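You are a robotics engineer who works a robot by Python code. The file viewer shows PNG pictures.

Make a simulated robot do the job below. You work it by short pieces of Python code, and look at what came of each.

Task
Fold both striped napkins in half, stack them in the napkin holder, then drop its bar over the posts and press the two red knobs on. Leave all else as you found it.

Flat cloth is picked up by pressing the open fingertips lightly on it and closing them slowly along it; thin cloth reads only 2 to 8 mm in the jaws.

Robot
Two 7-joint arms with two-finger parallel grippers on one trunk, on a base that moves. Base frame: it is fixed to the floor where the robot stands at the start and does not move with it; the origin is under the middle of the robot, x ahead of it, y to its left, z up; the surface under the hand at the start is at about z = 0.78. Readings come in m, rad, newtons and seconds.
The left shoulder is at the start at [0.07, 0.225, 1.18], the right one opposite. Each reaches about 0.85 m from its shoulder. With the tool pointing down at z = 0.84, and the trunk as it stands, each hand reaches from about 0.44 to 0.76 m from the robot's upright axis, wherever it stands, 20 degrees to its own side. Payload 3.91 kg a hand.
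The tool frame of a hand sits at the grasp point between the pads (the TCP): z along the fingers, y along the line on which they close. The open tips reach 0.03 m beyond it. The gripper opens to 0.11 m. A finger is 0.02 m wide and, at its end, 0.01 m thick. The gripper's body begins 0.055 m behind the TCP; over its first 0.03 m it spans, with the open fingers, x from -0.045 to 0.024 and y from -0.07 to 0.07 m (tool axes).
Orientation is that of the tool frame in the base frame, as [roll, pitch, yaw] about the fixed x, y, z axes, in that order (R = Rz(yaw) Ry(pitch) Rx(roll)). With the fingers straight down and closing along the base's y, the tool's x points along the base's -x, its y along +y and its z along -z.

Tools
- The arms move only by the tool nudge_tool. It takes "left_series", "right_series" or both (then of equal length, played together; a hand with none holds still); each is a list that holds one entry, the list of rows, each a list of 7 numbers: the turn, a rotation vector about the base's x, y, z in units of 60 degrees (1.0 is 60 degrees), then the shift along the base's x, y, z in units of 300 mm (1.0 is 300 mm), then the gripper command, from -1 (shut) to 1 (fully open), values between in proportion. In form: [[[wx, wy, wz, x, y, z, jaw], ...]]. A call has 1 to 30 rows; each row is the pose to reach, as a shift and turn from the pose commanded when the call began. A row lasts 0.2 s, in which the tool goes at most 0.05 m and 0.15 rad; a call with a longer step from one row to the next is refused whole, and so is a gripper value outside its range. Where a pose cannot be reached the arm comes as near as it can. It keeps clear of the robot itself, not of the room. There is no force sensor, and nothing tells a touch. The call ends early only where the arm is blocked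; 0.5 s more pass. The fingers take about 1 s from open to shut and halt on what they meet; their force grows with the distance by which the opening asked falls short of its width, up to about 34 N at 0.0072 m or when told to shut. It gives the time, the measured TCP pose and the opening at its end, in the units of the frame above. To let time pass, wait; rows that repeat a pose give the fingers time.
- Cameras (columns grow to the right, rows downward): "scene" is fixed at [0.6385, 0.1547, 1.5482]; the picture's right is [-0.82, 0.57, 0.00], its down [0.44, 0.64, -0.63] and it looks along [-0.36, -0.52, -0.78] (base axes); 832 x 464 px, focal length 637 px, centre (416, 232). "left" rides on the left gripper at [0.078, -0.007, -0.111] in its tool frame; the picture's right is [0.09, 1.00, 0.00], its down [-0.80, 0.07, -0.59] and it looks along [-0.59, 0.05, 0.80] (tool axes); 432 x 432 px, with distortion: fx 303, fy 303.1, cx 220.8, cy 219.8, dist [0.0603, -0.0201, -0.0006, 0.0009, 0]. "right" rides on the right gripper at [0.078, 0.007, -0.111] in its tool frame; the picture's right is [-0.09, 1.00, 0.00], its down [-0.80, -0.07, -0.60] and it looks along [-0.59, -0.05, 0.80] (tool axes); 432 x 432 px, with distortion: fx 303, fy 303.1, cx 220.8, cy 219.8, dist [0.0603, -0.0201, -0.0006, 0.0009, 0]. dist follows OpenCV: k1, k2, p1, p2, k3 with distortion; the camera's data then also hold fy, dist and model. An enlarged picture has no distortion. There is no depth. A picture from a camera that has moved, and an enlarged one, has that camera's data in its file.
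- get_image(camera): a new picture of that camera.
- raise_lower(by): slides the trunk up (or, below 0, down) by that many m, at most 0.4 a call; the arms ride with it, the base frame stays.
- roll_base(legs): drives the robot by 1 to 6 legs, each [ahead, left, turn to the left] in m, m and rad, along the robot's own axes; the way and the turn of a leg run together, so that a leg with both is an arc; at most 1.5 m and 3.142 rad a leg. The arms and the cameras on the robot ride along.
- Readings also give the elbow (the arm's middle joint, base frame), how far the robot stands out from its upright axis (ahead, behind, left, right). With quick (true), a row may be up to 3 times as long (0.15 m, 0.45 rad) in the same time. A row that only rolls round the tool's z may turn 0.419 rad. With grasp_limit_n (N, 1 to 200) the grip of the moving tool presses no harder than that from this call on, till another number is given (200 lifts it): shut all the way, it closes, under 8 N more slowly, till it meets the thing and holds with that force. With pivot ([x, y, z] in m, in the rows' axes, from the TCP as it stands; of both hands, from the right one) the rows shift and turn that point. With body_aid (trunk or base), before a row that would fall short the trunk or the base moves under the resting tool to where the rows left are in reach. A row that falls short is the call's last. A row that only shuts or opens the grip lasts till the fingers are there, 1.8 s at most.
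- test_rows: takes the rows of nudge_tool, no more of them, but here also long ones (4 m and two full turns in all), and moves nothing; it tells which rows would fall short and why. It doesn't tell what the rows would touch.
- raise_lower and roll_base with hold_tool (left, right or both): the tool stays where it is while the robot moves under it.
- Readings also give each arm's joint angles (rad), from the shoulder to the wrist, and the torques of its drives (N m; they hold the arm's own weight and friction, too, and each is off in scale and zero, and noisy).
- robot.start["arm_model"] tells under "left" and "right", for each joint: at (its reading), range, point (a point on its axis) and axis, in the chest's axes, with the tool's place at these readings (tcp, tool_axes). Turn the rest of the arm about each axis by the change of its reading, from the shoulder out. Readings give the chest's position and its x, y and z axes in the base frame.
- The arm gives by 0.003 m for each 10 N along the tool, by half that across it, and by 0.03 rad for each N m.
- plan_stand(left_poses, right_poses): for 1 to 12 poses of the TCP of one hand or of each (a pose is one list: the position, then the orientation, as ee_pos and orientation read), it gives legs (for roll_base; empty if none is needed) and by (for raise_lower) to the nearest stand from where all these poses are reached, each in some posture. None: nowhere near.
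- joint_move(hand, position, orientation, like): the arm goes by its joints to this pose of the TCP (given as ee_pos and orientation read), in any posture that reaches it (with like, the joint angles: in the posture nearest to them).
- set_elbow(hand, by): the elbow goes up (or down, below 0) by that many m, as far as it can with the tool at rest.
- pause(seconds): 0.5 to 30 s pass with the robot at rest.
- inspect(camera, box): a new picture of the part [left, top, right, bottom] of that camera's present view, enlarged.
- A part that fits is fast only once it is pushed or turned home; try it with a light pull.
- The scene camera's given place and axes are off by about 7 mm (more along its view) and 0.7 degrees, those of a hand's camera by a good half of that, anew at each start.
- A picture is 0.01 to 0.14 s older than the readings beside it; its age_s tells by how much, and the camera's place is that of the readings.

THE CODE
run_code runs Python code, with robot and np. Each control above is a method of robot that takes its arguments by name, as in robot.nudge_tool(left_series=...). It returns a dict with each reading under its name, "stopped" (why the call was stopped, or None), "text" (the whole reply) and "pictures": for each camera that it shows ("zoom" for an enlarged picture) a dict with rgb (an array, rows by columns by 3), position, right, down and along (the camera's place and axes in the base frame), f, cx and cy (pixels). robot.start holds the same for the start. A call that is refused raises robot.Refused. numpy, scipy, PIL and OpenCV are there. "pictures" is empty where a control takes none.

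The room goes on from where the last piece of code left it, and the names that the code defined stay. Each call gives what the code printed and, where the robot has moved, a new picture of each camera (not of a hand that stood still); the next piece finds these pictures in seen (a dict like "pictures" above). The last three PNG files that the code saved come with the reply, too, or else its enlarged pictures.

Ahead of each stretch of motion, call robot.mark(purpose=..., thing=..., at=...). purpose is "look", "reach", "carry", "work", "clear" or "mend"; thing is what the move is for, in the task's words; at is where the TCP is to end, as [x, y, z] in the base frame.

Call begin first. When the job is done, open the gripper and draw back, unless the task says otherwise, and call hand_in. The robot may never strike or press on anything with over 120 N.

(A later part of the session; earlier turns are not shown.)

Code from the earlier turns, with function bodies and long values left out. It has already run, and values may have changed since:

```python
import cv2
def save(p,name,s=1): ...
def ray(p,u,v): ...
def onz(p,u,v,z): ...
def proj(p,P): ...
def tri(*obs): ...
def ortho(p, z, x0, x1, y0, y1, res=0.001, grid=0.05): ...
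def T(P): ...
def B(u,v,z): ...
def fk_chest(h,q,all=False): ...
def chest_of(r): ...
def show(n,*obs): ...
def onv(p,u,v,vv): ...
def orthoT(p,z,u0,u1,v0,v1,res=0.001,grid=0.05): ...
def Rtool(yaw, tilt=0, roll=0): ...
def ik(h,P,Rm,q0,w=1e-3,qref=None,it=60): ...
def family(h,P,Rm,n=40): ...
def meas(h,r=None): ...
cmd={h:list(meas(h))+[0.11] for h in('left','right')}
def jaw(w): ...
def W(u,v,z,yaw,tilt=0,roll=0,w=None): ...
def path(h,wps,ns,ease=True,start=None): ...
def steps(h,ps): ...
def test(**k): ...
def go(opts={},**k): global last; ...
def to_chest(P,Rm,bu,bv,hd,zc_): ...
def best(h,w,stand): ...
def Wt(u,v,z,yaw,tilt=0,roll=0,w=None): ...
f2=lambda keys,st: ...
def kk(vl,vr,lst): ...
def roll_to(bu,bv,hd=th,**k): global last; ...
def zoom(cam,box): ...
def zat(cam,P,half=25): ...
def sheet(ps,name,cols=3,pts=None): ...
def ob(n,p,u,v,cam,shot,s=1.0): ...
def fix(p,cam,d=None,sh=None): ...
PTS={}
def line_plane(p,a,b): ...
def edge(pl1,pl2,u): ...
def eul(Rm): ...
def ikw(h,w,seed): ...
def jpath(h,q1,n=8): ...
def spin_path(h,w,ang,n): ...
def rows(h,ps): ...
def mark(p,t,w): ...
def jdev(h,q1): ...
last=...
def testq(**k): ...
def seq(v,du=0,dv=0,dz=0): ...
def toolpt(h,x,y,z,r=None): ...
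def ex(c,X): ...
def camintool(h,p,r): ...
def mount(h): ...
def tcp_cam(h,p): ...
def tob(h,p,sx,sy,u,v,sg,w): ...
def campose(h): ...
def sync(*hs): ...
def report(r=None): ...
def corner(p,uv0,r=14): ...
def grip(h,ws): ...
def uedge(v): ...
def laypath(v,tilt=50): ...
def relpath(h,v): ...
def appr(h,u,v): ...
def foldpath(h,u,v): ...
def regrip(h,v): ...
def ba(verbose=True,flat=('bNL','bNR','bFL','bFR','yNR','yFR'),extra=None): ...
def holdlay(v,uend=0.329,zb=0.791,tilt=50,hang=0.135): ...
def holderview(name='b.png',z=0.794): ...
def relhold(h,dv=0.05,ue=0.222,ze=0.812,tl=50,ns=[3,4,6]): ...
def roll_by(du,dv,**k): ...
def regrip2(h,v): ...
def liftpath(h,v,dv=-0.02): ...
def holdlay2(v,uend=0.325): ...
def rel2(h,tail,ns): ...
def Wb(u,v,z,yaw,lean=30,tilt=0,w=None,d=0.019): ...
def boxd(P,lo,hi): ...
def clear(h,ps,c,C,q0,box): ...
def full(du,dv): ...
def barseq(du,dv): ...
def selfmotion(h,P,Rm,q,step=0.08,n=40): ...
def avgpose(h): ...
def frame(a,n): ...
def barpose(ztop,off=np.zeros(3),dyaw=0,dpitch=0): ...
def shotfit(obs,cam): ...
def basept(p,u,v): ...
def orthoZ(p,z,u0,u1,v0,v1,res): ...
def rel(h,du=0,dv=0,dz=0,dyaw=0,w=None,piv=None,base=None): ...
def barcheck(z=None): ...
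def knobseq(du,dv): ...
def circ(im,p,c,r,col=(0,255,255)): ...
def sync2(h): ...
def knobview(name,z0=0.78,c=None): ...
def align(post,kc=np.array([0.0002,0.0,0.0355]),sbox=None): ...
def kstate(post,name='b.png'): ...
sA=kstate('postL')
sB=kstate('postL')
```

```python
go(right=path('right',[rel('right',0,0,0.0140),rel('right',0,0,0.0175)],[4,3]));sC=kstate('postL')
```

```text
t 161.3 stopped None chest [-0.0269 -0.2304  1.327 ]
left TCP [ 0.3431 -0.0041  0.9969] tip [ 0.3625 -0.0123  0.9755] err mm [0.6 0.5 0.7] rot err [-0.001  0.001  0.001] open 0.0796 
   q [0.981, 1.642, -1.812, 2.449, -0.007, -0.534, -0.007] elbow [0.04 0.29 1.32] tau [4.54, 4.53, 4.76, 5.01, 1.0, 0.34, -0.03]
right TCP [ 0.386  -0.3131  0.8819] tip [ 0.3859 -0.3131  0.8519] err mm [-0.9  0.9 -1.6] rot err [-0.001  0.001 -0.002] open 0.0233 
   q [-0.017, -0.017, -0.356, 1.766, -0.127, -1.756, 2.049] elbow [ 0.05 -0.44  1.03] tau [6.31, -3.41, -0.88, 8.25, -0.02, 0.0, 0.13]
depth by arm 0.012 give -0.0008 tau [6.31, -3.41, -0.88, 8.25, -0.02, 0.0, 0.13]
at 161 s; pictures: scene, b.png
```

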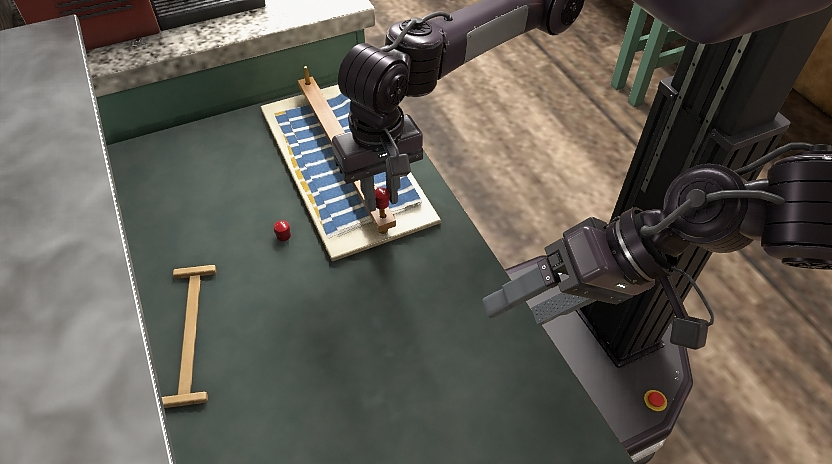

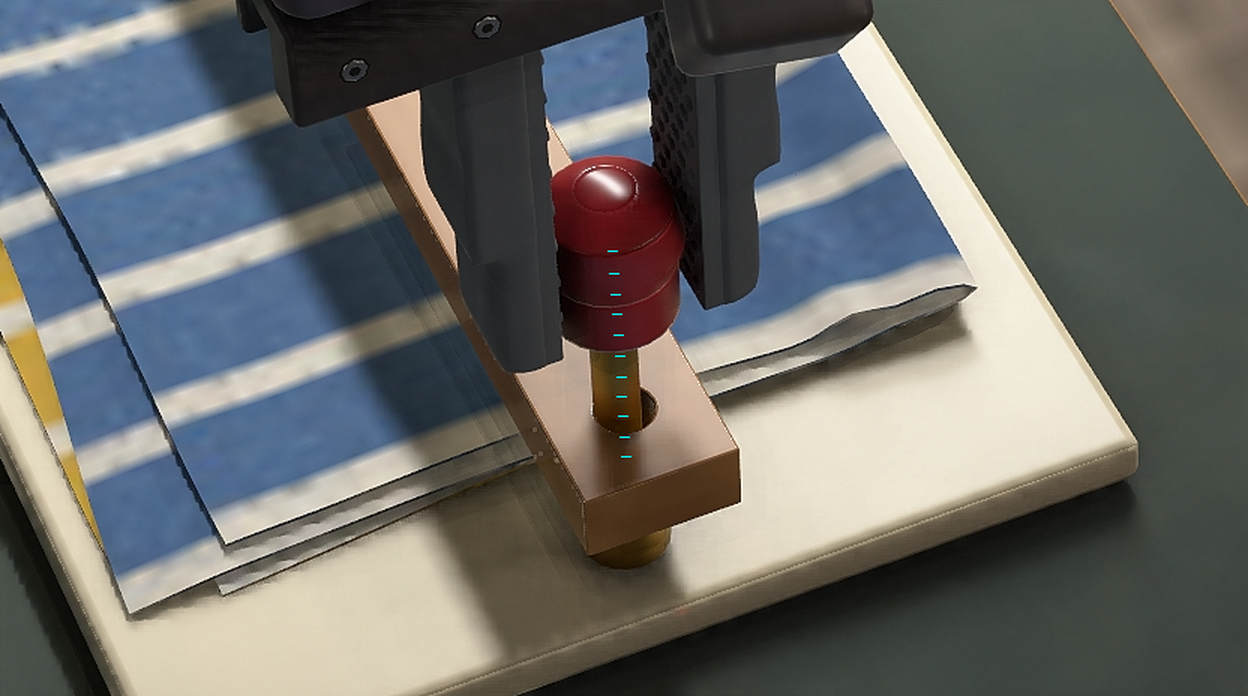

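```python
base0=tuple(cmd['right'])
mark('work','first red knob',rel('right',0,0,-0.003))
go(right=path('right',[rel('right',0,0,0.024,base=base0)],[5]))
align('postL',kc=np.array([0.0002,0,0.0315]))
```

```text
t 162.6 stopped None chest [-0.027  -0.2301  1.3269]
left TCP [ 0.3431 -0.0039  0.9967] tip [ 0.3624 -0.0122  0.9754] err mm [0.5 0.7 0.6] rot err [-0.001  0.001  0.001] open 0.0796 
   q [0.981, 1.642, -1.812, 2.449, -0.007, -0.534, -0.007] elbow [0.04 0.29 1.32] tau [4.66, 4.57, 4.72, 5.1, 0.98, 0.21, 0.0]
right TCP [ 0.3848 -0.3138  0.9062] tip [ 0.3847 -0.3138  0.8762] err mm [-2.1  0.2 -1.3] rot err [-0.001  0.004 -0.002] open 0.0233 
   q [-0.012, -0.03, -0.351, 1.822, -0.12, -1.822, 2.037] elbow [ 0.05 -0.44  1.03] tau [7.12, -3.82, -0.33, 8.31, -0.07, 0.04, 0.09]
knob bottom-post (cam) [-0.003   0.0011  0.0156]
at 163 s; pictures: scene, right, a.png, b.png
```

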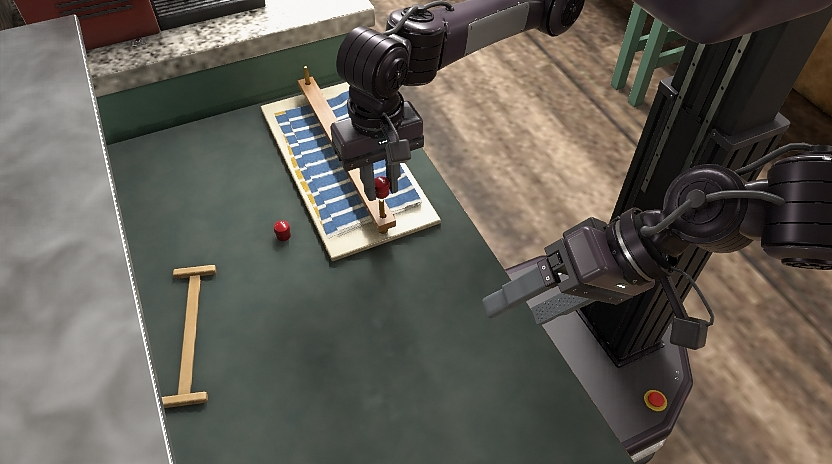

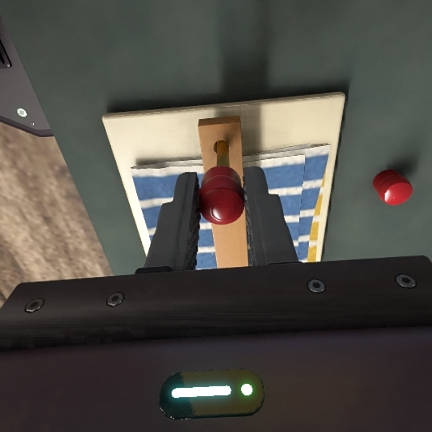

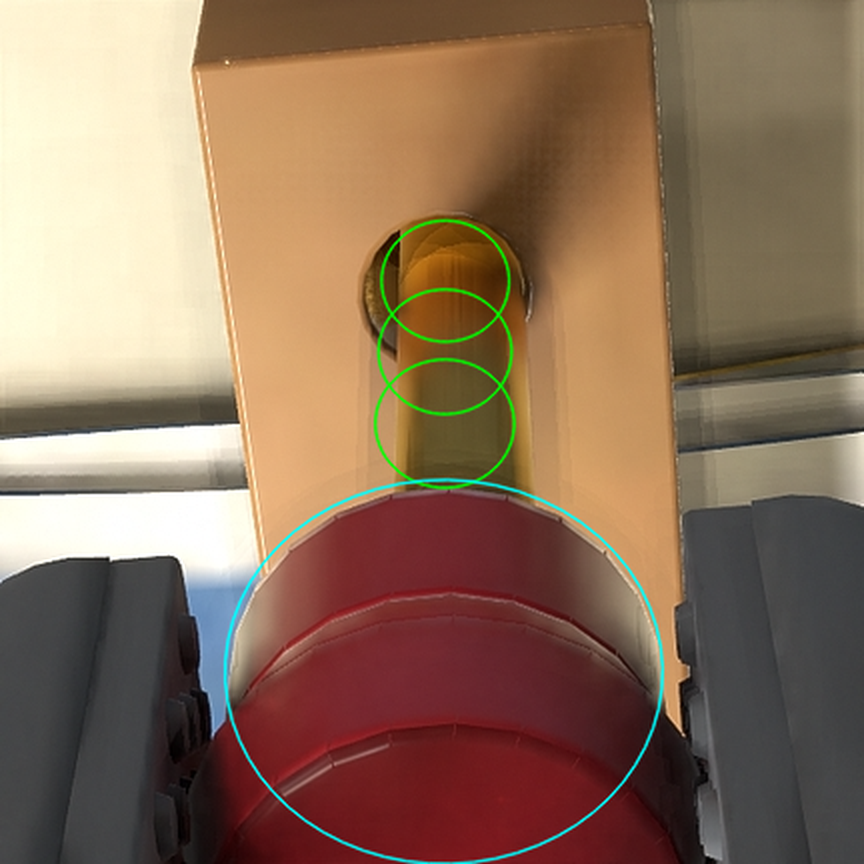

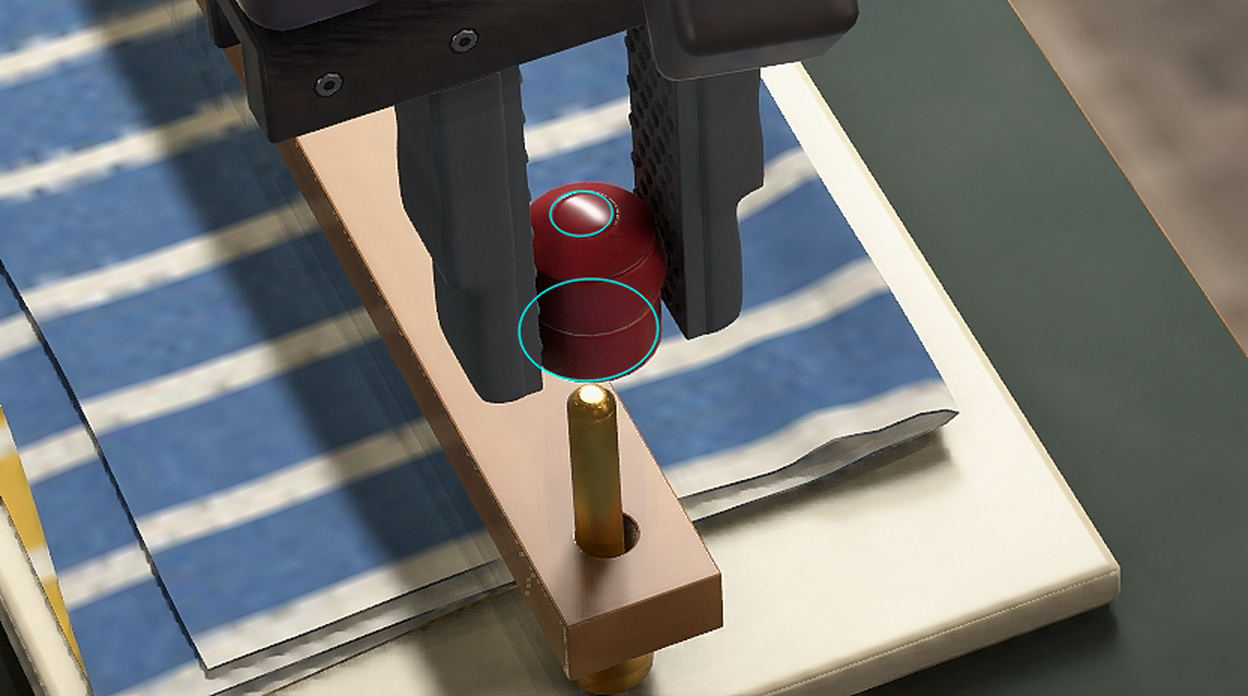

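```python
b1=tuple(cmd['right'])
go(right=path('right',[rel('right',0.0005,0,-0.012,base=b1),rel('right',0.0005,0,-0.024,base=b1),rel('right',0.0005,0,-0.0405,base=b1)],[4,4,6]));sD=kstate('postL')
```

```text
t 165.8 stopped None chest [-0.0326 -0.2302  1.3272]
left TCP [ 0.3408 -0.0041  0.997 ] tip [ 0.3602 -0.0124  0.9757] err mm [-1.7  0.5  0.8] rot err [-0.003 -0.002  0.001] open 0.0796 
   q [0.981, 1.637, -1.812, 2.443, -0.009, -0.534, -0.003] elbow [0.04 0.3  1.32] tau [4.73, 5.43, 5.24, 5.29, 0.94, 0.25, -0.05]
right TCP [ 0.3864 -0.314   0.8801] tip [ 0.3865 -0.314   0.8501] err mm [-1.  -0.1 13.1] rot err [ 0.001 -0.004 -0.001] open 0.0234 
   q [-0.01, -0.017, -0.356, 1.745, -0.11, -1.738, 2.033] elbow [ 0.05 -0.44  1.03] tau [0.6, -0.59, -0.59, -0.8, -0.02, 1.7, 0.1]
depth by arm 0.0148 give 0.0129 tau [0.6, -0.59, -0.59, -0.8, -0.02, 1.7, 0.1]
at 166 s; pictures: scene, right, b.png
```

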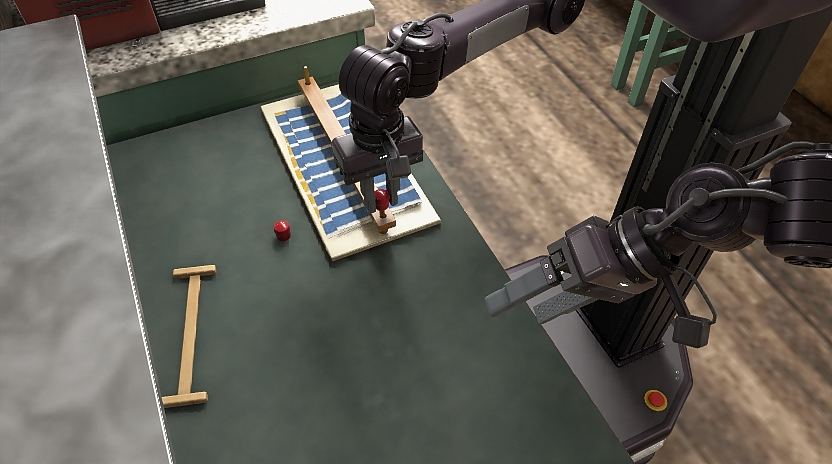

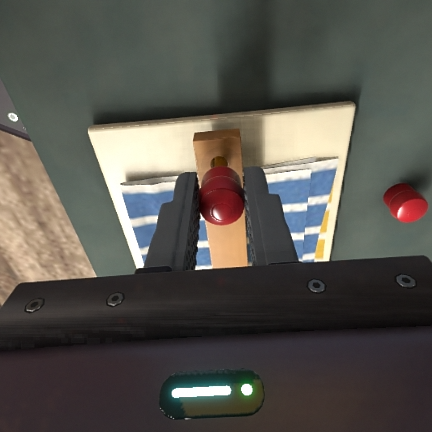

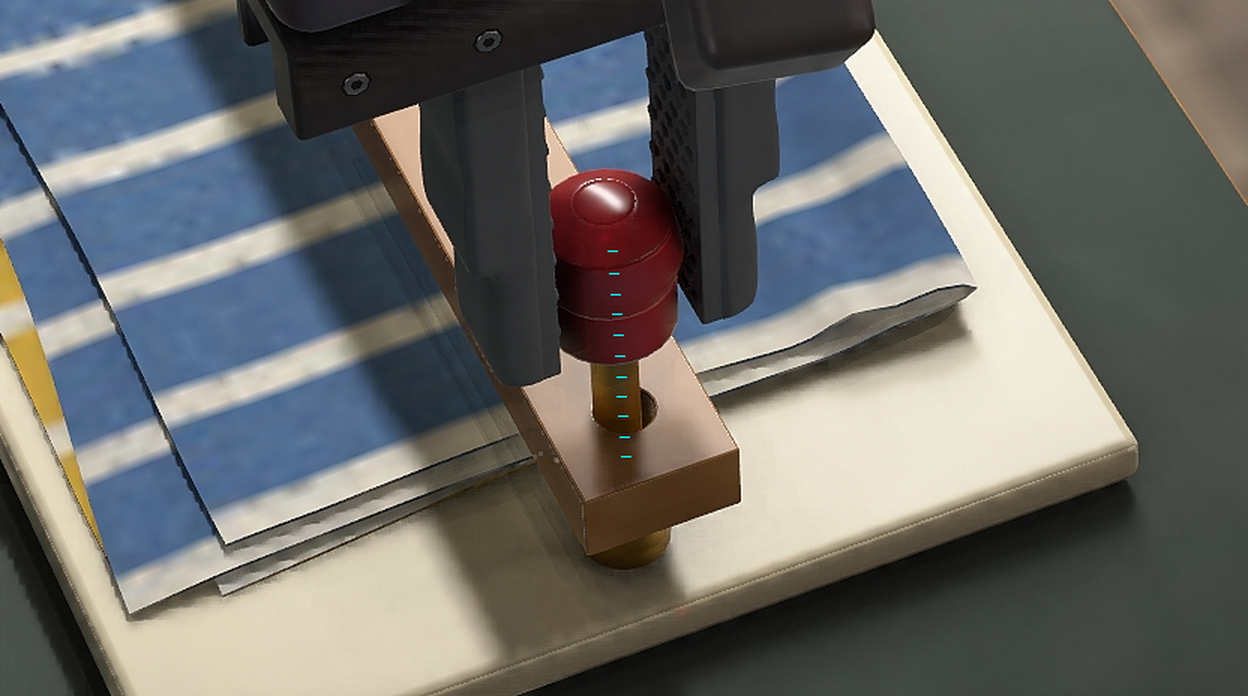

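```python
go(right=path('right',[rel('right',0,0,0.013),rel('right',0,0,0.0158)],[4,3]));sE=kstate('postL')
```

```text
t 167.4 stopped None chest [-0.0264 -0.2296  1.3265]
left TCP [ 0.3433 -0.005   0.9956] tip [ 0.3627 -0.0133  0.9743] err mm [ 0.8 -0.4 -0.6] rot err [-0.002 -0.    -0.001] open 0.0796 
   q [0.981, 1.644, -1.813, 2.45, -0.007, -0.534, -0.007] elbow [0.04 0.29 1.32] tau [4.46, 4.53, 4.9, 5.17, 1.04, 0.16, -0.04]
right TCP [ 0.3857 -0.314   0.8828] tip [ 0.3857 -0.314   0.8528] err mm [-1.6 -0.1  0. ] rot err [-0.     0.001 -0.001] open 0.0232 
   q [-0.019, -0.014, -0.36, 1.768, -0.105, -1.754, 2.03] elbow [ 0.05 -0.44  1.03] tau [7.66, -3.33, -0.2, 8.25, -0.03, -0.23, 0.12]
depth by arm 0.0118 give 0.0001 tau [7.66, -3.33, -0.2, 8.25, -0.03, -0.23, 0.12]
at 167 s; pictures: scene, right, b.png
```

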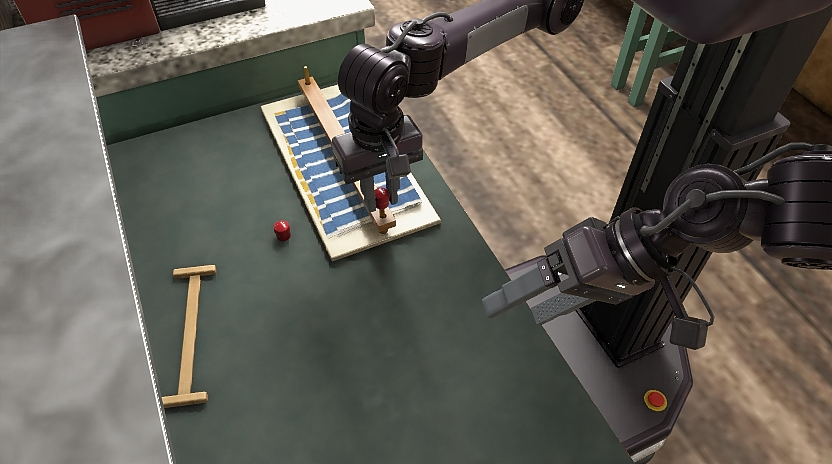

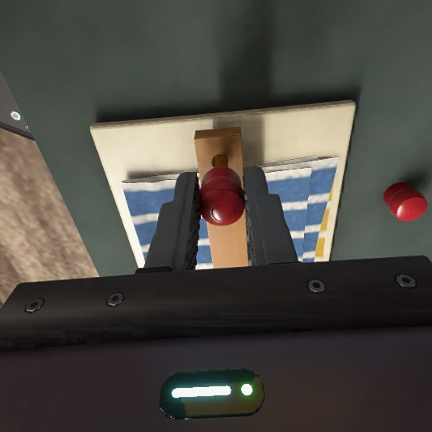

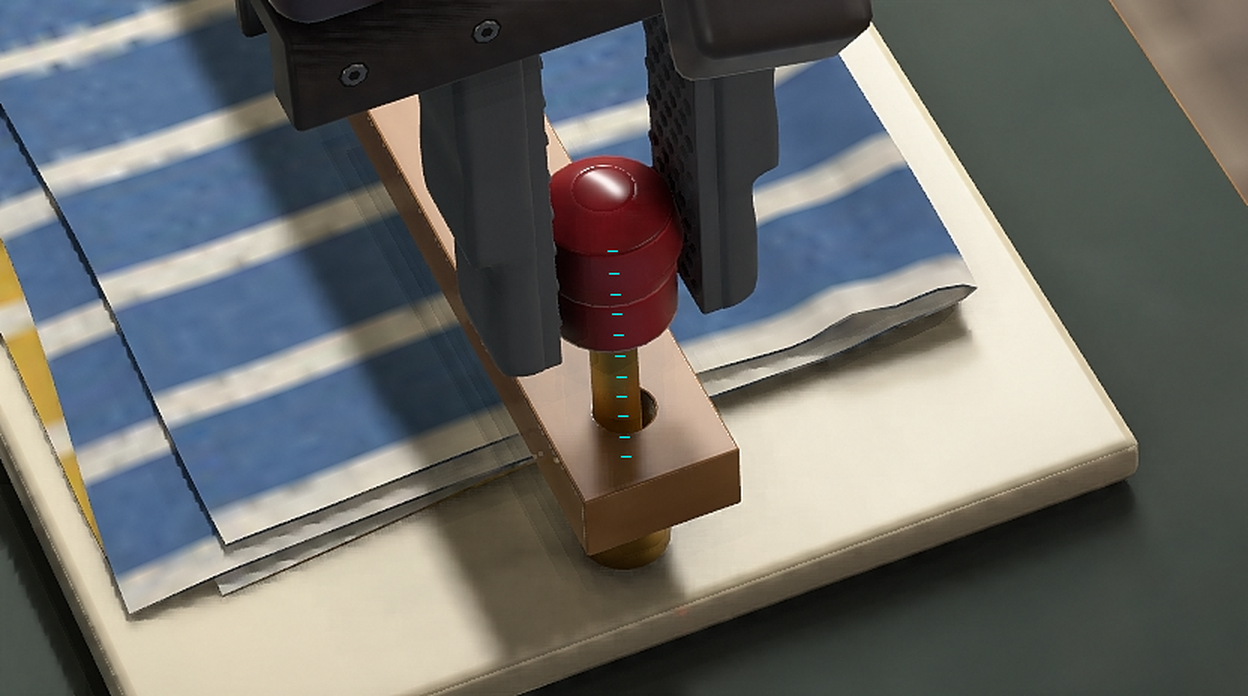

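```python
go(right=path('right',[rel('right',0,0,0.003)],[3]));sF=kstate('postL')
```

```text
t 168.1 stopped None chest [-0.0263 -0.2298  1.3265]
left TCP [ 0.3434 -0.0054  0.9954] tip [ 0.3627 -0.0137  0.9741] err mm [ 0.9 -0.8 -0.8] rot err [-0.002 -0.    -0.001] open 0.0796 
   q [0.981, 1.642, -1.813, 2.449, -0.005, -0.534, -0.007] elbow [0.04 0.29 1.32] tau [4.39, 5.41, 4.74, 5.0, 1.04, 0.25, 0.0]
right TCP [ 0.3867 -0.3143  0.8848] tip [ 0.3867 -0.3143  0.8548] err mm [-0.7 -0.4 -1. ] rot err [-0.001  0.001 -0.001] open 0.0232 
   q [-0.016, -0.016, -0.36, 1.77, -0.105, -1.763, 2.03] elbow [ 0.06 -0.44  1.03] tau [7.8, -4.05, 0.24, 8.38, 0.01, -0.04, 0.07]
depth by arm 0.0101 give -0.0012 tau [7.8, -4.05, 0.24, 8.38, 0.01, -0.04, 0.07]
at 168 s; pictures: scene, b.png
```

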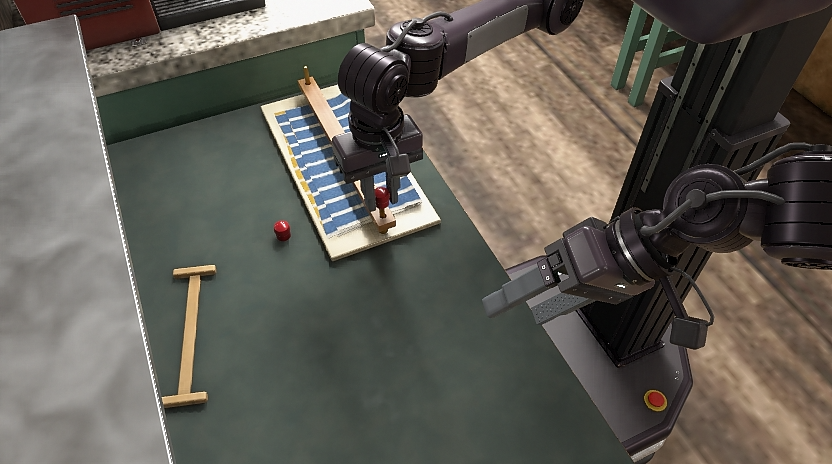

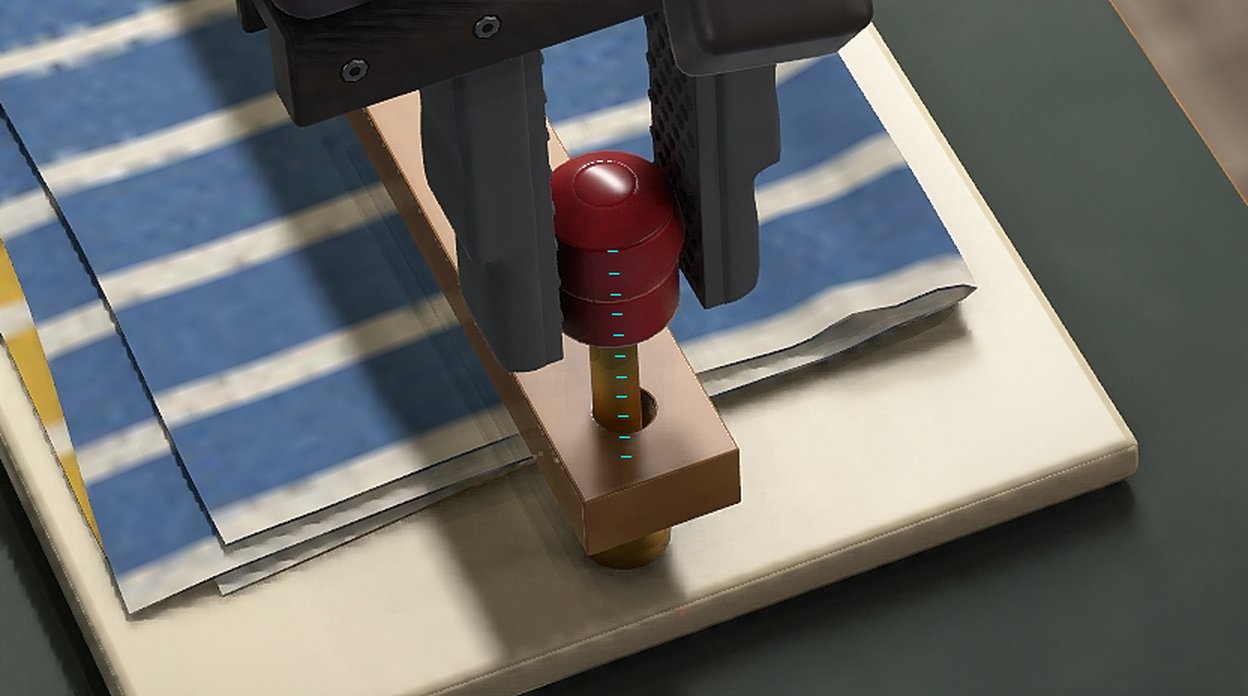

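```python
def wrench(tau,tau0,q=None,h='right',tipz=0.03):
    c,C=chest_of(last);q=np.array(last[h+'_joint angles']) if q is None else q
    p,r,pts,ax=fk_chest(h,q,True);p=p+r[:,2]*tipz
    J=np.cross(ax,p-pts)  # torque per unit force
    sg=np.array([.6,.6,.4,.4,.12,.12,.1]);d=-(np.array(tau)-np.array(tau0))
    F=np.linalg.lstsq(J/sg[:,None],d/sg,rcond=None)[0];return T(C@F).round(1),(J@F-d).round(1)
t0=np.mean([[7.12,-3.12,-0.57,8.65,0.05,0.04,0.14],[6.31,-3.41,-0.88,8.25,-0.02,0,0.13],[7.66,-3.33,-0.2,8.25,-0.03,-0.23,0.12],[7.8,-4.05,0.24,8.38,0.01,-0.04,0.07]],0)
for t in([1.08,-2.2,-1.19,1.32,-0.13,1.15,0.06],[-0.02,-1.19,-1.55,-1.53,-0.04,1.41,0.1],[0.6,-0.59,-0.59,-0.8,-0.02,1.7,0.1]): print(wrench(t,t0))
```

```text
(array([-3.9, -4.3, 22.5]), array([-0.2,  0.1,  0. ,  0.1, -0.1,  0. , -0.1]))
(array([-5.1, -4.9, 30.1]), array([ 0.8,  0.3, -0.4, -0.3,  0. , -0. , -0. ]))
(array([-7.2, -3.4, 29.5]), array([ 0.2,  0.3, -0.2, -0. , -0. , -0. , -0. ]))
at 168 s; pictures: none, as the robot has not moved
```

```python
b1=tuple(cmd['right']);z0=b1[0][2]
mark('work','first red knob',rel('right',0,0,0.911-z0))
pr=path('right',[rel('right',0.0003,0,0.019,base=b1),rel('right',0.0003,0,0.004,base=b1),rel('right',0,0,0.8785-z0,base=b1)],[5,4,4])
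go(right=pr);kstate('postL','a.png')
```

```text
t 171.0 stopped None chest [-0.0276 -0.231   1.326 ]
left TCP [ 0.3428 -0.0052  0.9958] tip [ 0.3622 -0.0134  0.9745] err mm [ 0.3 -0.6 -0.3] rot err [-0.001  0.001  0.003] open 0.0796 
   q [0.981, 1.642, -1.813, 2.449, -0.005, -0.534, -0.007] elbow [0.04 0.29 1.32] tau [4.67, 4.41, 4.88, 5.06, 0.95, 0.3, -0.02]
right TCP [ 0.3872 -0.3139  0.8802] tip [ 0.3872 -0.3139  0.8502] err mm [-0.1  0.   1.7] rot err [ 0.    -0.001 -0.001] open 0.0232 
   q [-0.017, -0.01, -0.367, 1.759, -0.093, -1.742, 2.025] elbow [ 0.05 -0.45  1.03] tau [5.98, -3.42, -1.16, 7.53, -0.01, 0.12, 0.11]
depth by arm 0.015 give 0.0012 tau [5.98, -3.42, -1.16, 7.53, -0.01, 0.12, 0.11]
at 171 s; pictures: scene, right, a.png
```

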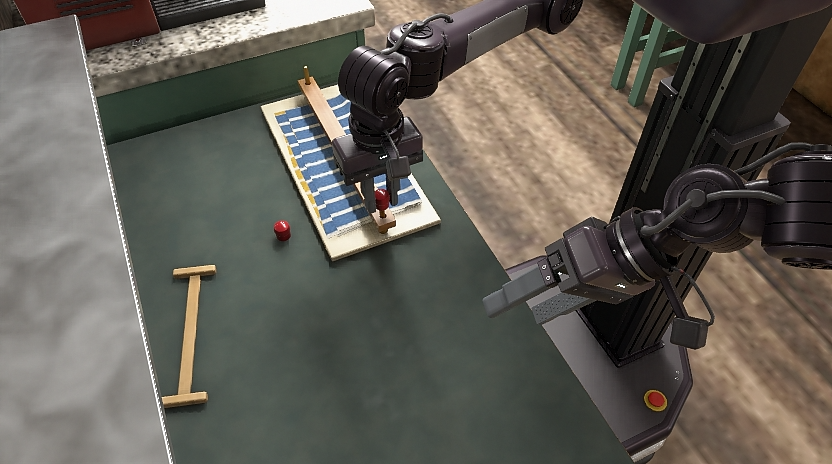

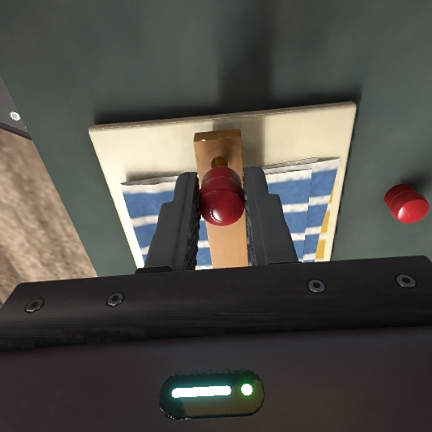

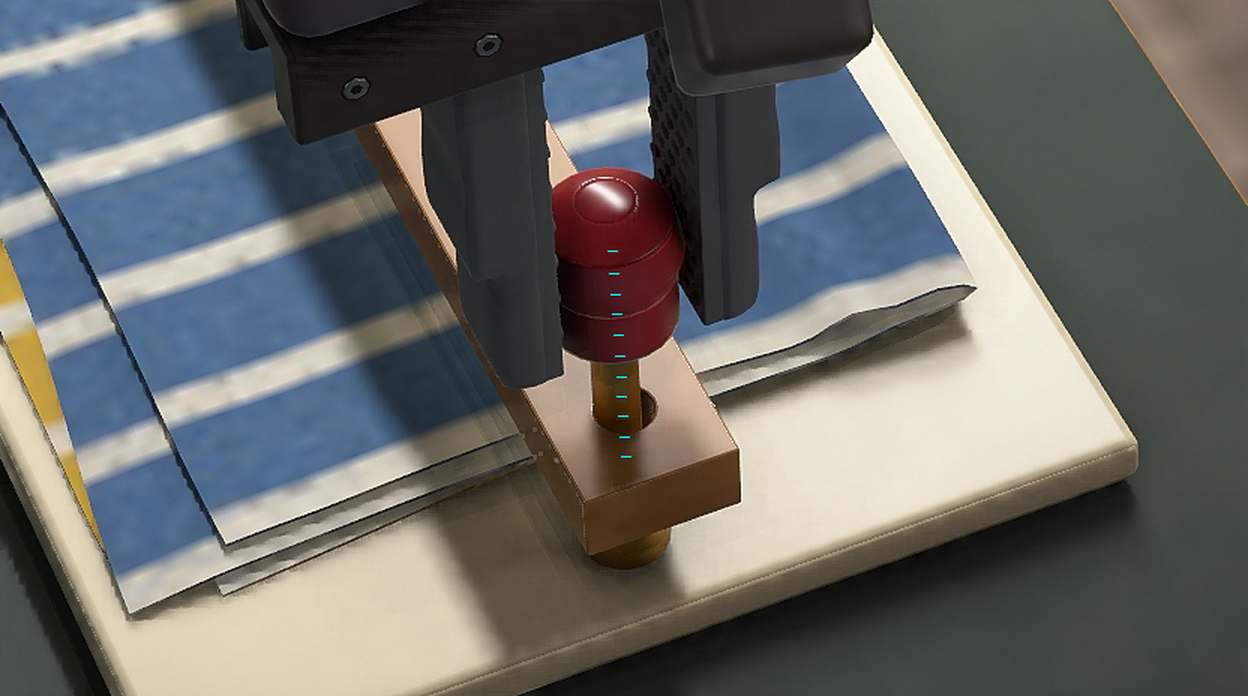

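```python
b1=tuple(cmd['right']);z0=b1[0][2]
pr=[rel('right',0,0,0.001,w=0.034,base=b1)]*2
pr+=path('right',[rel('right',0,0,0.912-z0,w=0.034,base=b1)],[5],start=pr[-1])
pr+=[rel('right',0,0,0.912-z0,w=0.0,base=b1)]
go(right=pr);kstate('postL','a.png');save(zoom('right',[165,125,275,235]),'b.png',2)
```

```text
t 173.3 stopped None chest [-0.0273 -0.2305  1.3256]
left TCP [ 0.343  -0.0049  0.9957] tip [ 0.3624 -0.0131  0.9743] err mm [ 0.5 -0.3 -0.5] rot err [-0.002  0.001  0.003] open 0.0796 
   q [0.981, 1.642, -1.812, 2.449, -0.007, -0.534, -0.005] elbow [0.04 0.29 1.32] tau [4.78, 4.91, 4.81, 4.9, 0.99, 0.19, -0.04]
right TCP [ 0.3854 -0.316   0.9119] tip [ 0.3855 -0.3161  0.8819] err mm [-2.  -2.1 -0.1] rot err [-0.002 -0.002 -0.002] open 0.0 
   q [-0.01, -0.033, -0.347, 1.834, -0.141, -1.836, 2.051] elbow [ 0.05 -0.44  1.03] tau [7.37, -2.97, -0.63, 8.63, 0.02, 0.04, 0.09]
depth by arm -0.0171 give -0.0002 tau [7.37, -2.97, -0.63, 8.63, 0.02, 0.04, 0.09]
at 173 s; pictures: scene, right, a.png, b.png
```

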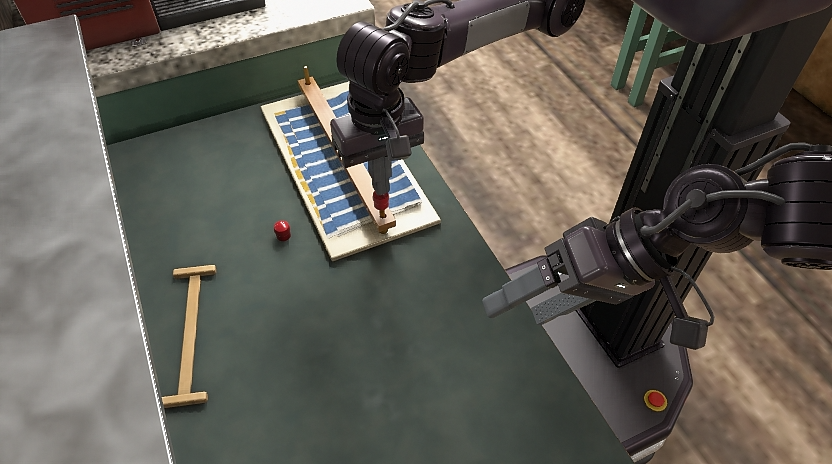

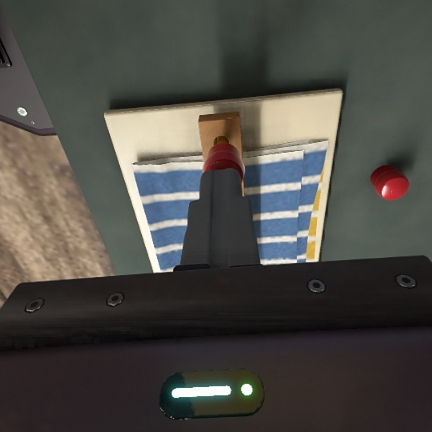

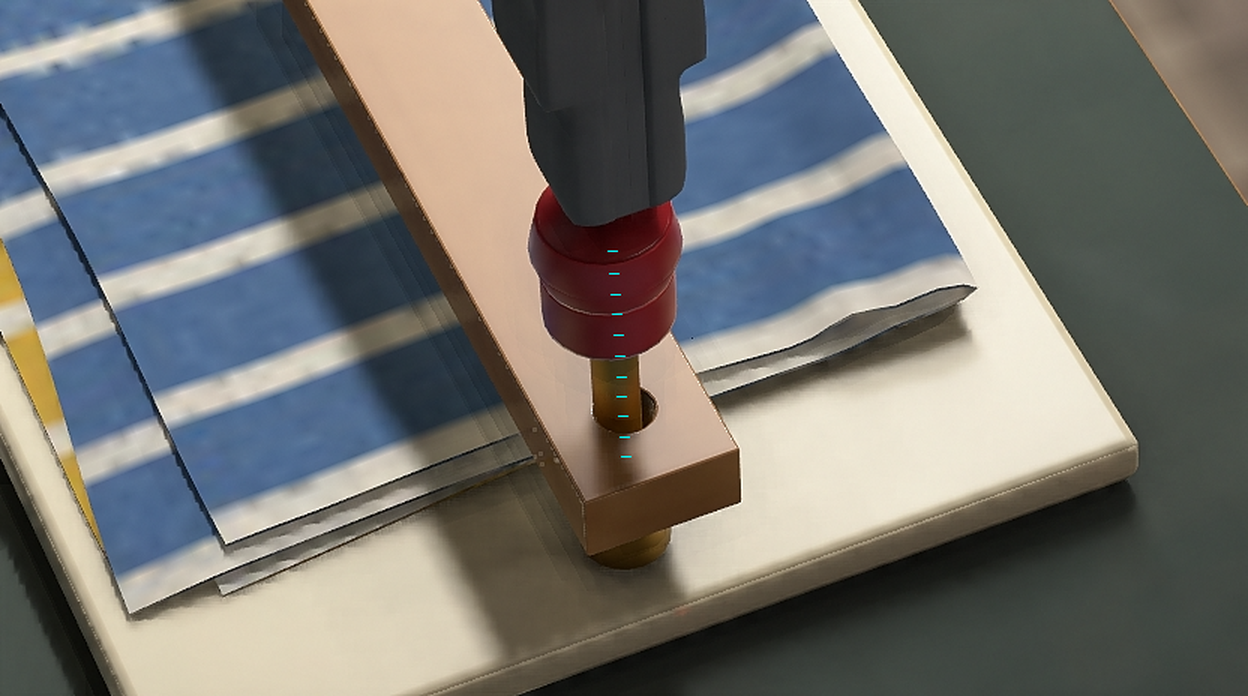

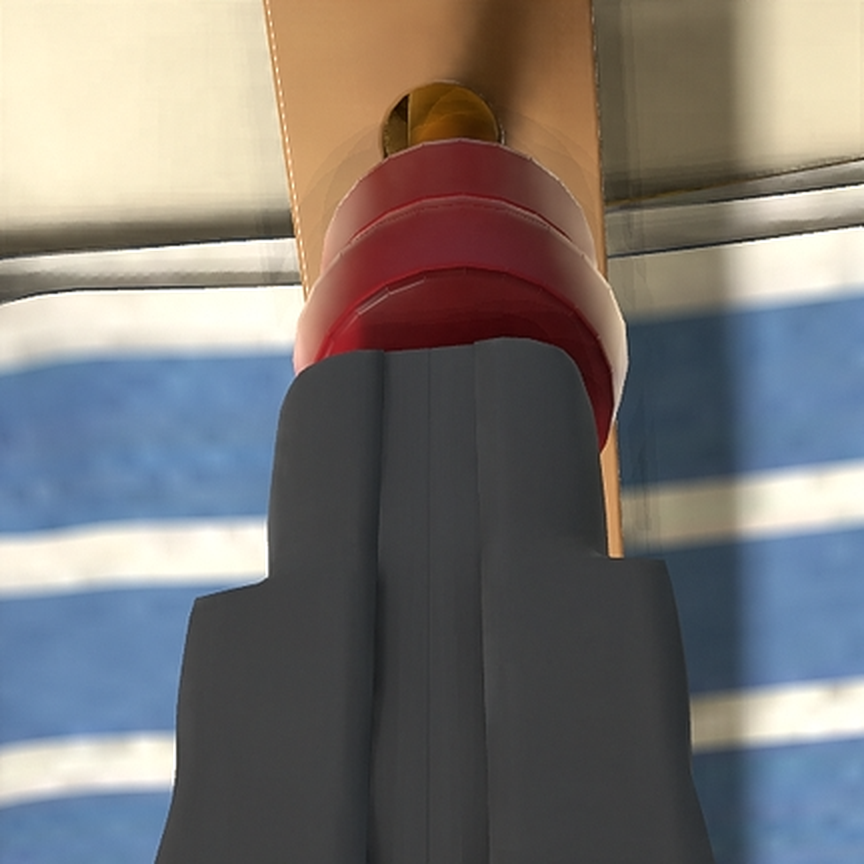

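```python
b1=tuple(cmd['right'])
pr=path('right',[rel('right',0.001,0.0005,-0.0065,base=b1),rel('right',-0.0007,-0.0007,-0.0275,base=b1)],[3,7])
mark('work','first red knob',rel('right',0,0,-0.008))
go(right=pr);sG=kstate('postL');print(wrench(last['right_joint torques'],t0))
```

```text
t 175.4 stopped None chest [-0.0332 -0.2298  1.3269]
left TCP [ 0.3397 -0.0053  0.9973] tip [ 0.3592 -0.0136  0.976 ] err mm [-2.8 -0.7  1.1] rot err [-0.002 -0.002  0.002] open 0.0796 
   q [0.981, 1.637, -1.812, 2.443, -0.009, -0.534, -0.003] elbow [0.04 0.29 1.32] tau [4.07, 4.62, 4.82, 4.83, 1.09, 0.25, -0.02]
right TCP [ 0.386  -0.3129  0.9065] tip [ 0.3865 -0.3129  0.8765] err mm [-0.7  1.7 22. ] rot err [ 0.002 -0.017 -0.001] open 0.0 
   q [-0.005, -0.028, -0.349, 1.81, -0.134, -1.803, 2.049] elbow [ 0.06 -0.44  1.03] tau [-6.52, 1.74, -1.65, -8.17, -0.04, 1.24, 0.1]
depth by arm -0.0113 give 0.0215 tau [-6.52, 1.74, -1.65, -8.17, -0.04, 1.24, 0.1]
(array([-5.1, -5.2, 48.2]), array([ 0.9,  0.7, -0.6, -0.3,  0. , -0. , -0. ]))
at 175 s; pictures: scene, right, left, b.png
```

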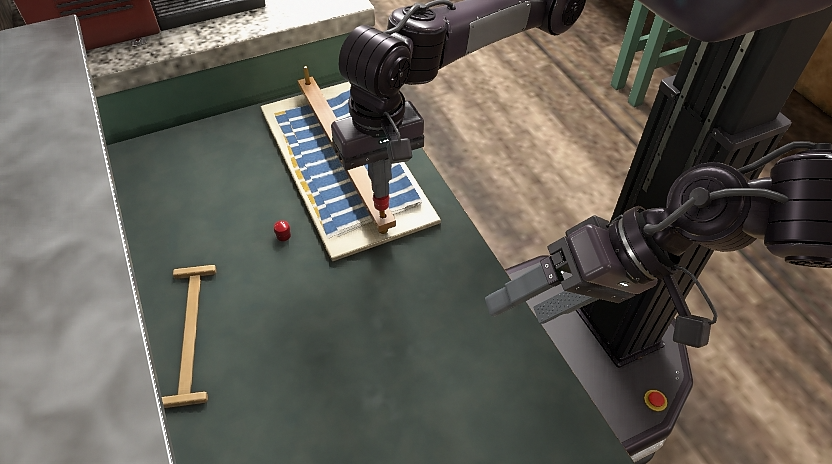

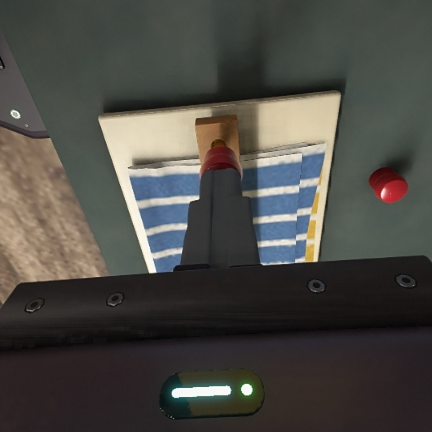

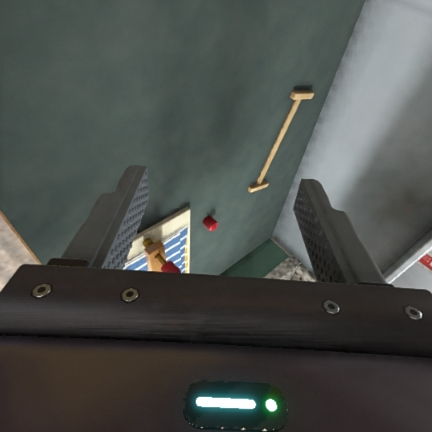

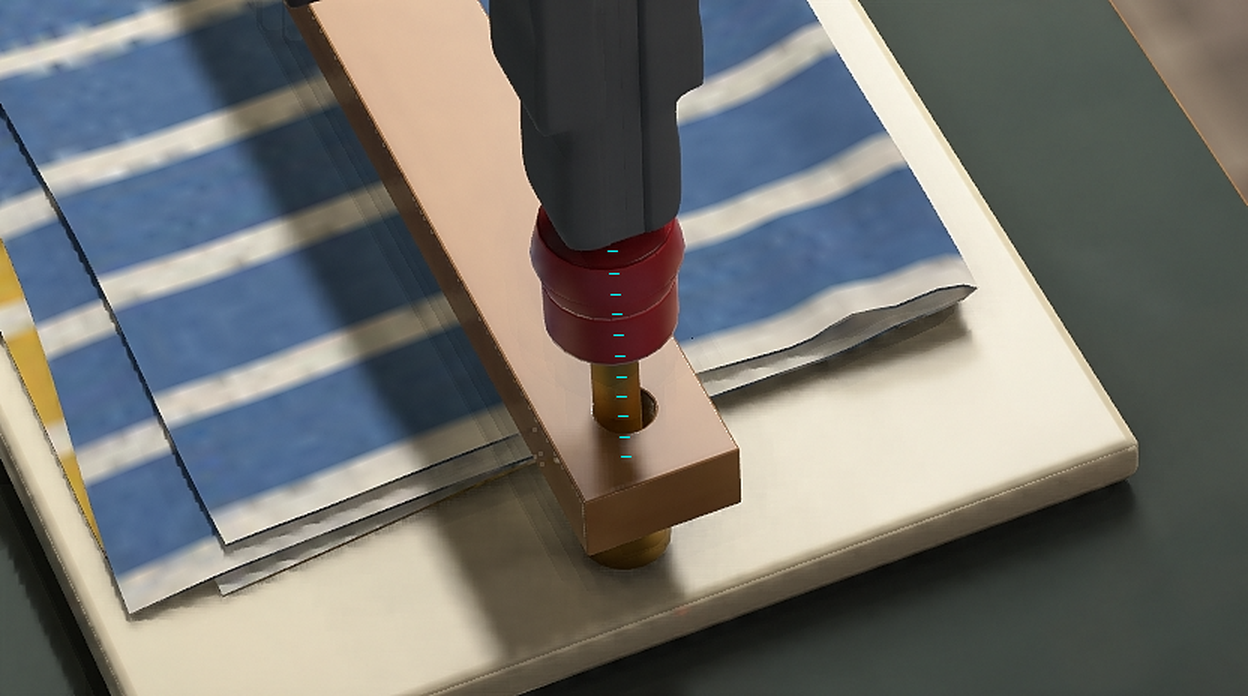

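```python
pr=path('right',[rel('right',0.001,0.0003,-0.0005,base=b1)],[6])
go(right=pr);sH=kstate('postL');save(zoom('right',[165,125,275,235]),'a.png',2)
```

```text
t 177.0 stopped None chest [-0.0282 -0.2307  1.3263]
left TCP [ 0.3434 -0.0046  0.9967] tip [ 0.3627 -0.0129  0.9754] err mm [ 0.8 -0.1  0.6] rot err [-0.001  0.001  0.002] open 0.0796 
   q [0.983, 1.644, -1.812, 2.452, -0.01, -0.534, -0.005] elbow [0.04 0.3  1.32] tau [3.8, 4.65, 4.56, 4.79, 1.06, 0.21, -0.02]
right TCP [ 0.386  -0.3135  0.9128] tip [ 0.386  -0.3136  0.8828] err mm [-2.4  0.2  1.3] rot err [-0.003  0.    -0.002] open 0.0 
   q [-0.005, -0.031, -0.353, 1.833, -0.126, -1.838, 2.042] elbow [ 0.06 -0.44  1.03] tau [7.41, -3.06, -0.24, 8.1, 0.07, 0.15, 0.07]
depth by arm -0.0177 give 0.0008 tau [7.41, -3.06, -0.24, 8.1, 0.07, 0.15, 0.07]
at 177 s; pictures: scene, right, left, b.png, a.png
```

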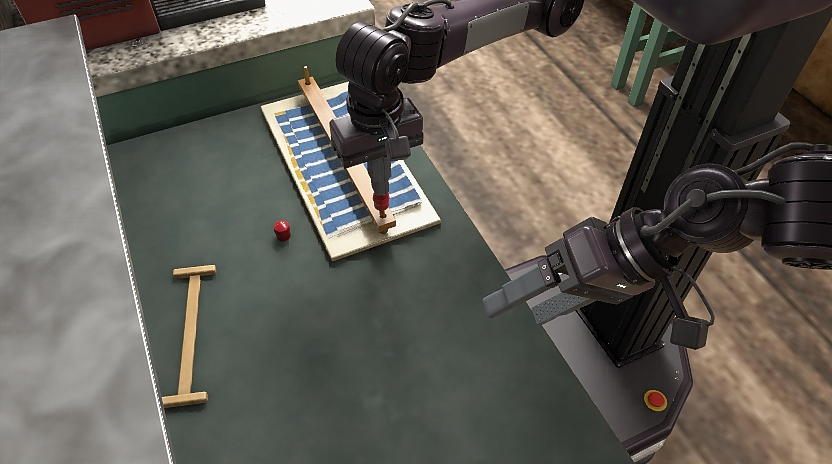

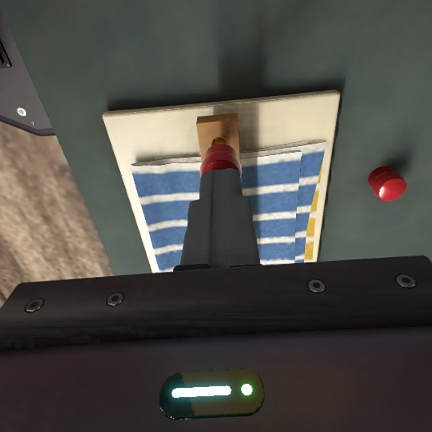

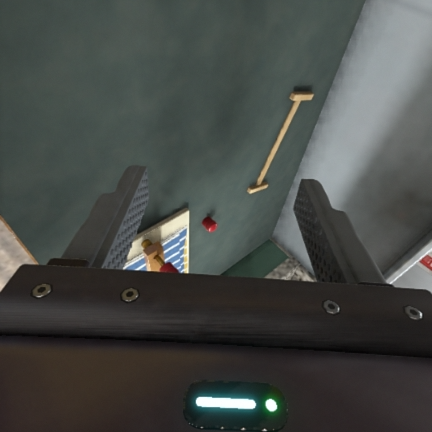

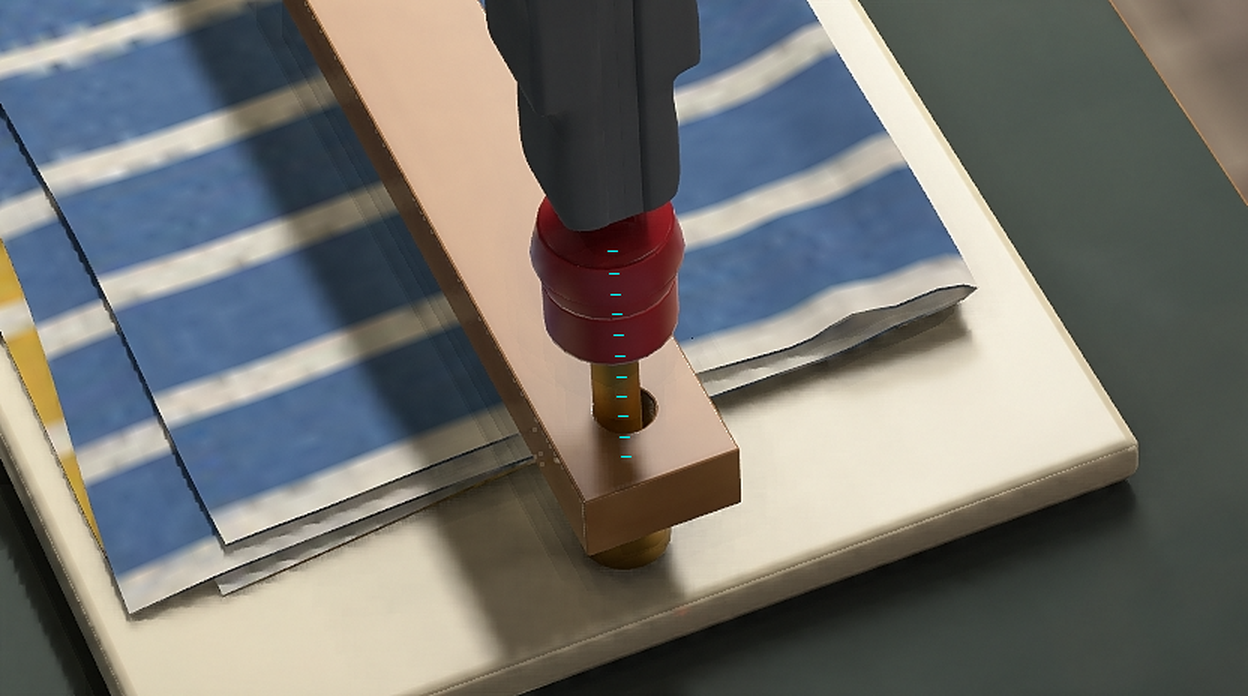

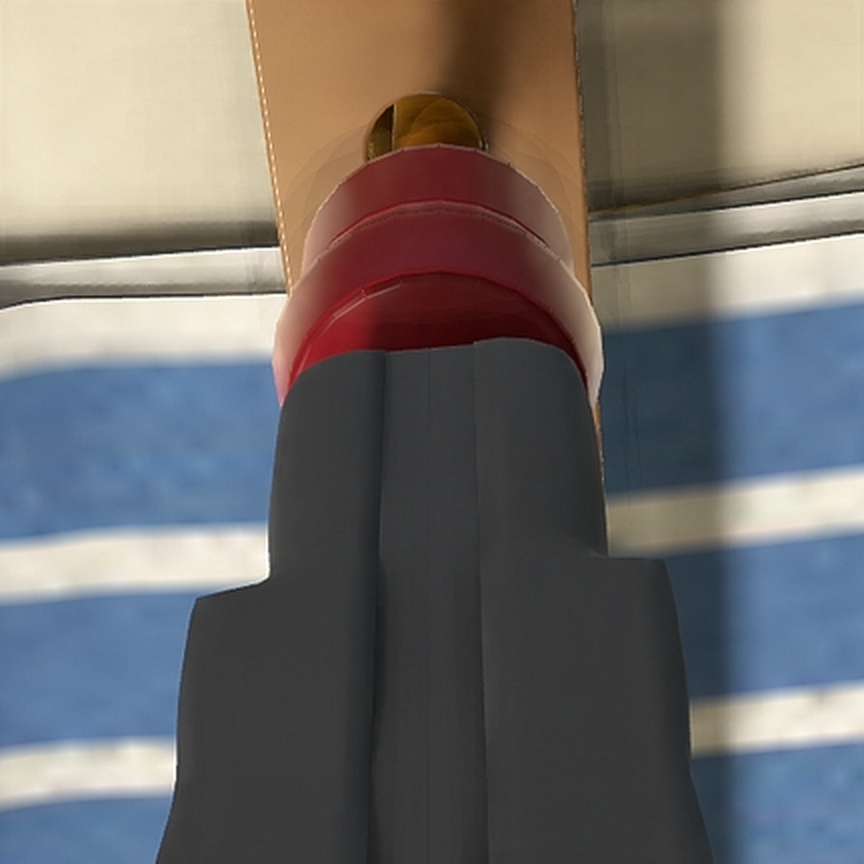

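```python
def kedge(s):
    im=s['rgb'].astype(float);red=(im[...,0]-im[...,1])/(im[...,0]+im[...,1]+10)
    out=[]
    for x in(385,400,412,425,440):
        col=red[:,x-1:x+2].mean(1);ys=np.arange(215,262);k=ys[np.argmin(np.gradient(cv2.GaussianBlur(col[:,None],(0,0),1.0)[:,0])[ys])]
        g=-np.gradient(cv2.GaussianBlur(col[:,None],(0,0),1.0)[:,0]);out.append(round(float(k+0.5*(g[k-1]-g[k+1])/(g[k-1]-2*g[k]+g[k+1])),2))
    return out
for n,s in dict(A22=sA,B30=sB,Cpull=sC,D30=sD,Epull=sE,F=sF,G48=sG,H0=sH).items(): print(n,kedge(s))
b2=tuple(cmd['right'])
pr=[rel('right',0,0,0.0,w=0.036,base=b2)]
pr+=path('right',[rel('right',-0.0007,-0.0002,0.8835-b2[0][2],w=0.034,base=b2)],[5],start=pr[-1])
mark('work','first red knob',pr[-1])
go(right=pr);save(zoom('right',[165,125,275,235]),'a.png',2)
```

```text
A22 [238.14, 241.55, 241.44, 238.53, 230.92]
B30 [238.32, 241.5, 241.49, 238.58, 230.91]
Cpull [229.55, 233.05, 233.28, 230.74, 223.03]
D30 [238.41, 241.57, 241.5, 238.68, 230.91]
Epull [230.53, 233.15, 233.02, 230.11, 222.02]
F [227.45, 229.94, 230.11, 227.39, 219.71]
G48 [238.32, 241.67, 241.61, 238.76, 230.8]
H0 [238.37, 241.56, 241.48, 238.63, 230.71]
t 179.2 stopped None chest [-0.0279 -0.2308  1.3264]
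left TCP [ 0.3428 -0.0052  0.996 ] tip [ 0.3621 -0.0135  0.9746] err mm [ 0.2 -0.6 -0.2] rot err [-0.002  0.002  0.001] open 0.0796 
   q [0.981, 1.642, -1.812, 2.45, -0.007, -0.534, -0.005] elbow [0.04 0.29 1.33] tau [4.45, 4.45, 4.91, 5.21, 0.95, 0.28, -0.02]
right TCP [ 0.3859 -0.3138  0.8825] tip [ 0.3858 -0.3138  0.8525] err mm [-1.7  0.1 -1. ] rot err [-0.002  0.004 -0.001] open 0.0337 
   q [-0.016, -0.019, -0.356, 1.765, -0.117, -1.758, 2.04] elbow [ 0.05 -0.44  1.03] tau [8.06, -3.66, -0.06, 8.38, -0.08, 0.0, 0.07]
at 179 s; pictures: scene, right, a.png
```

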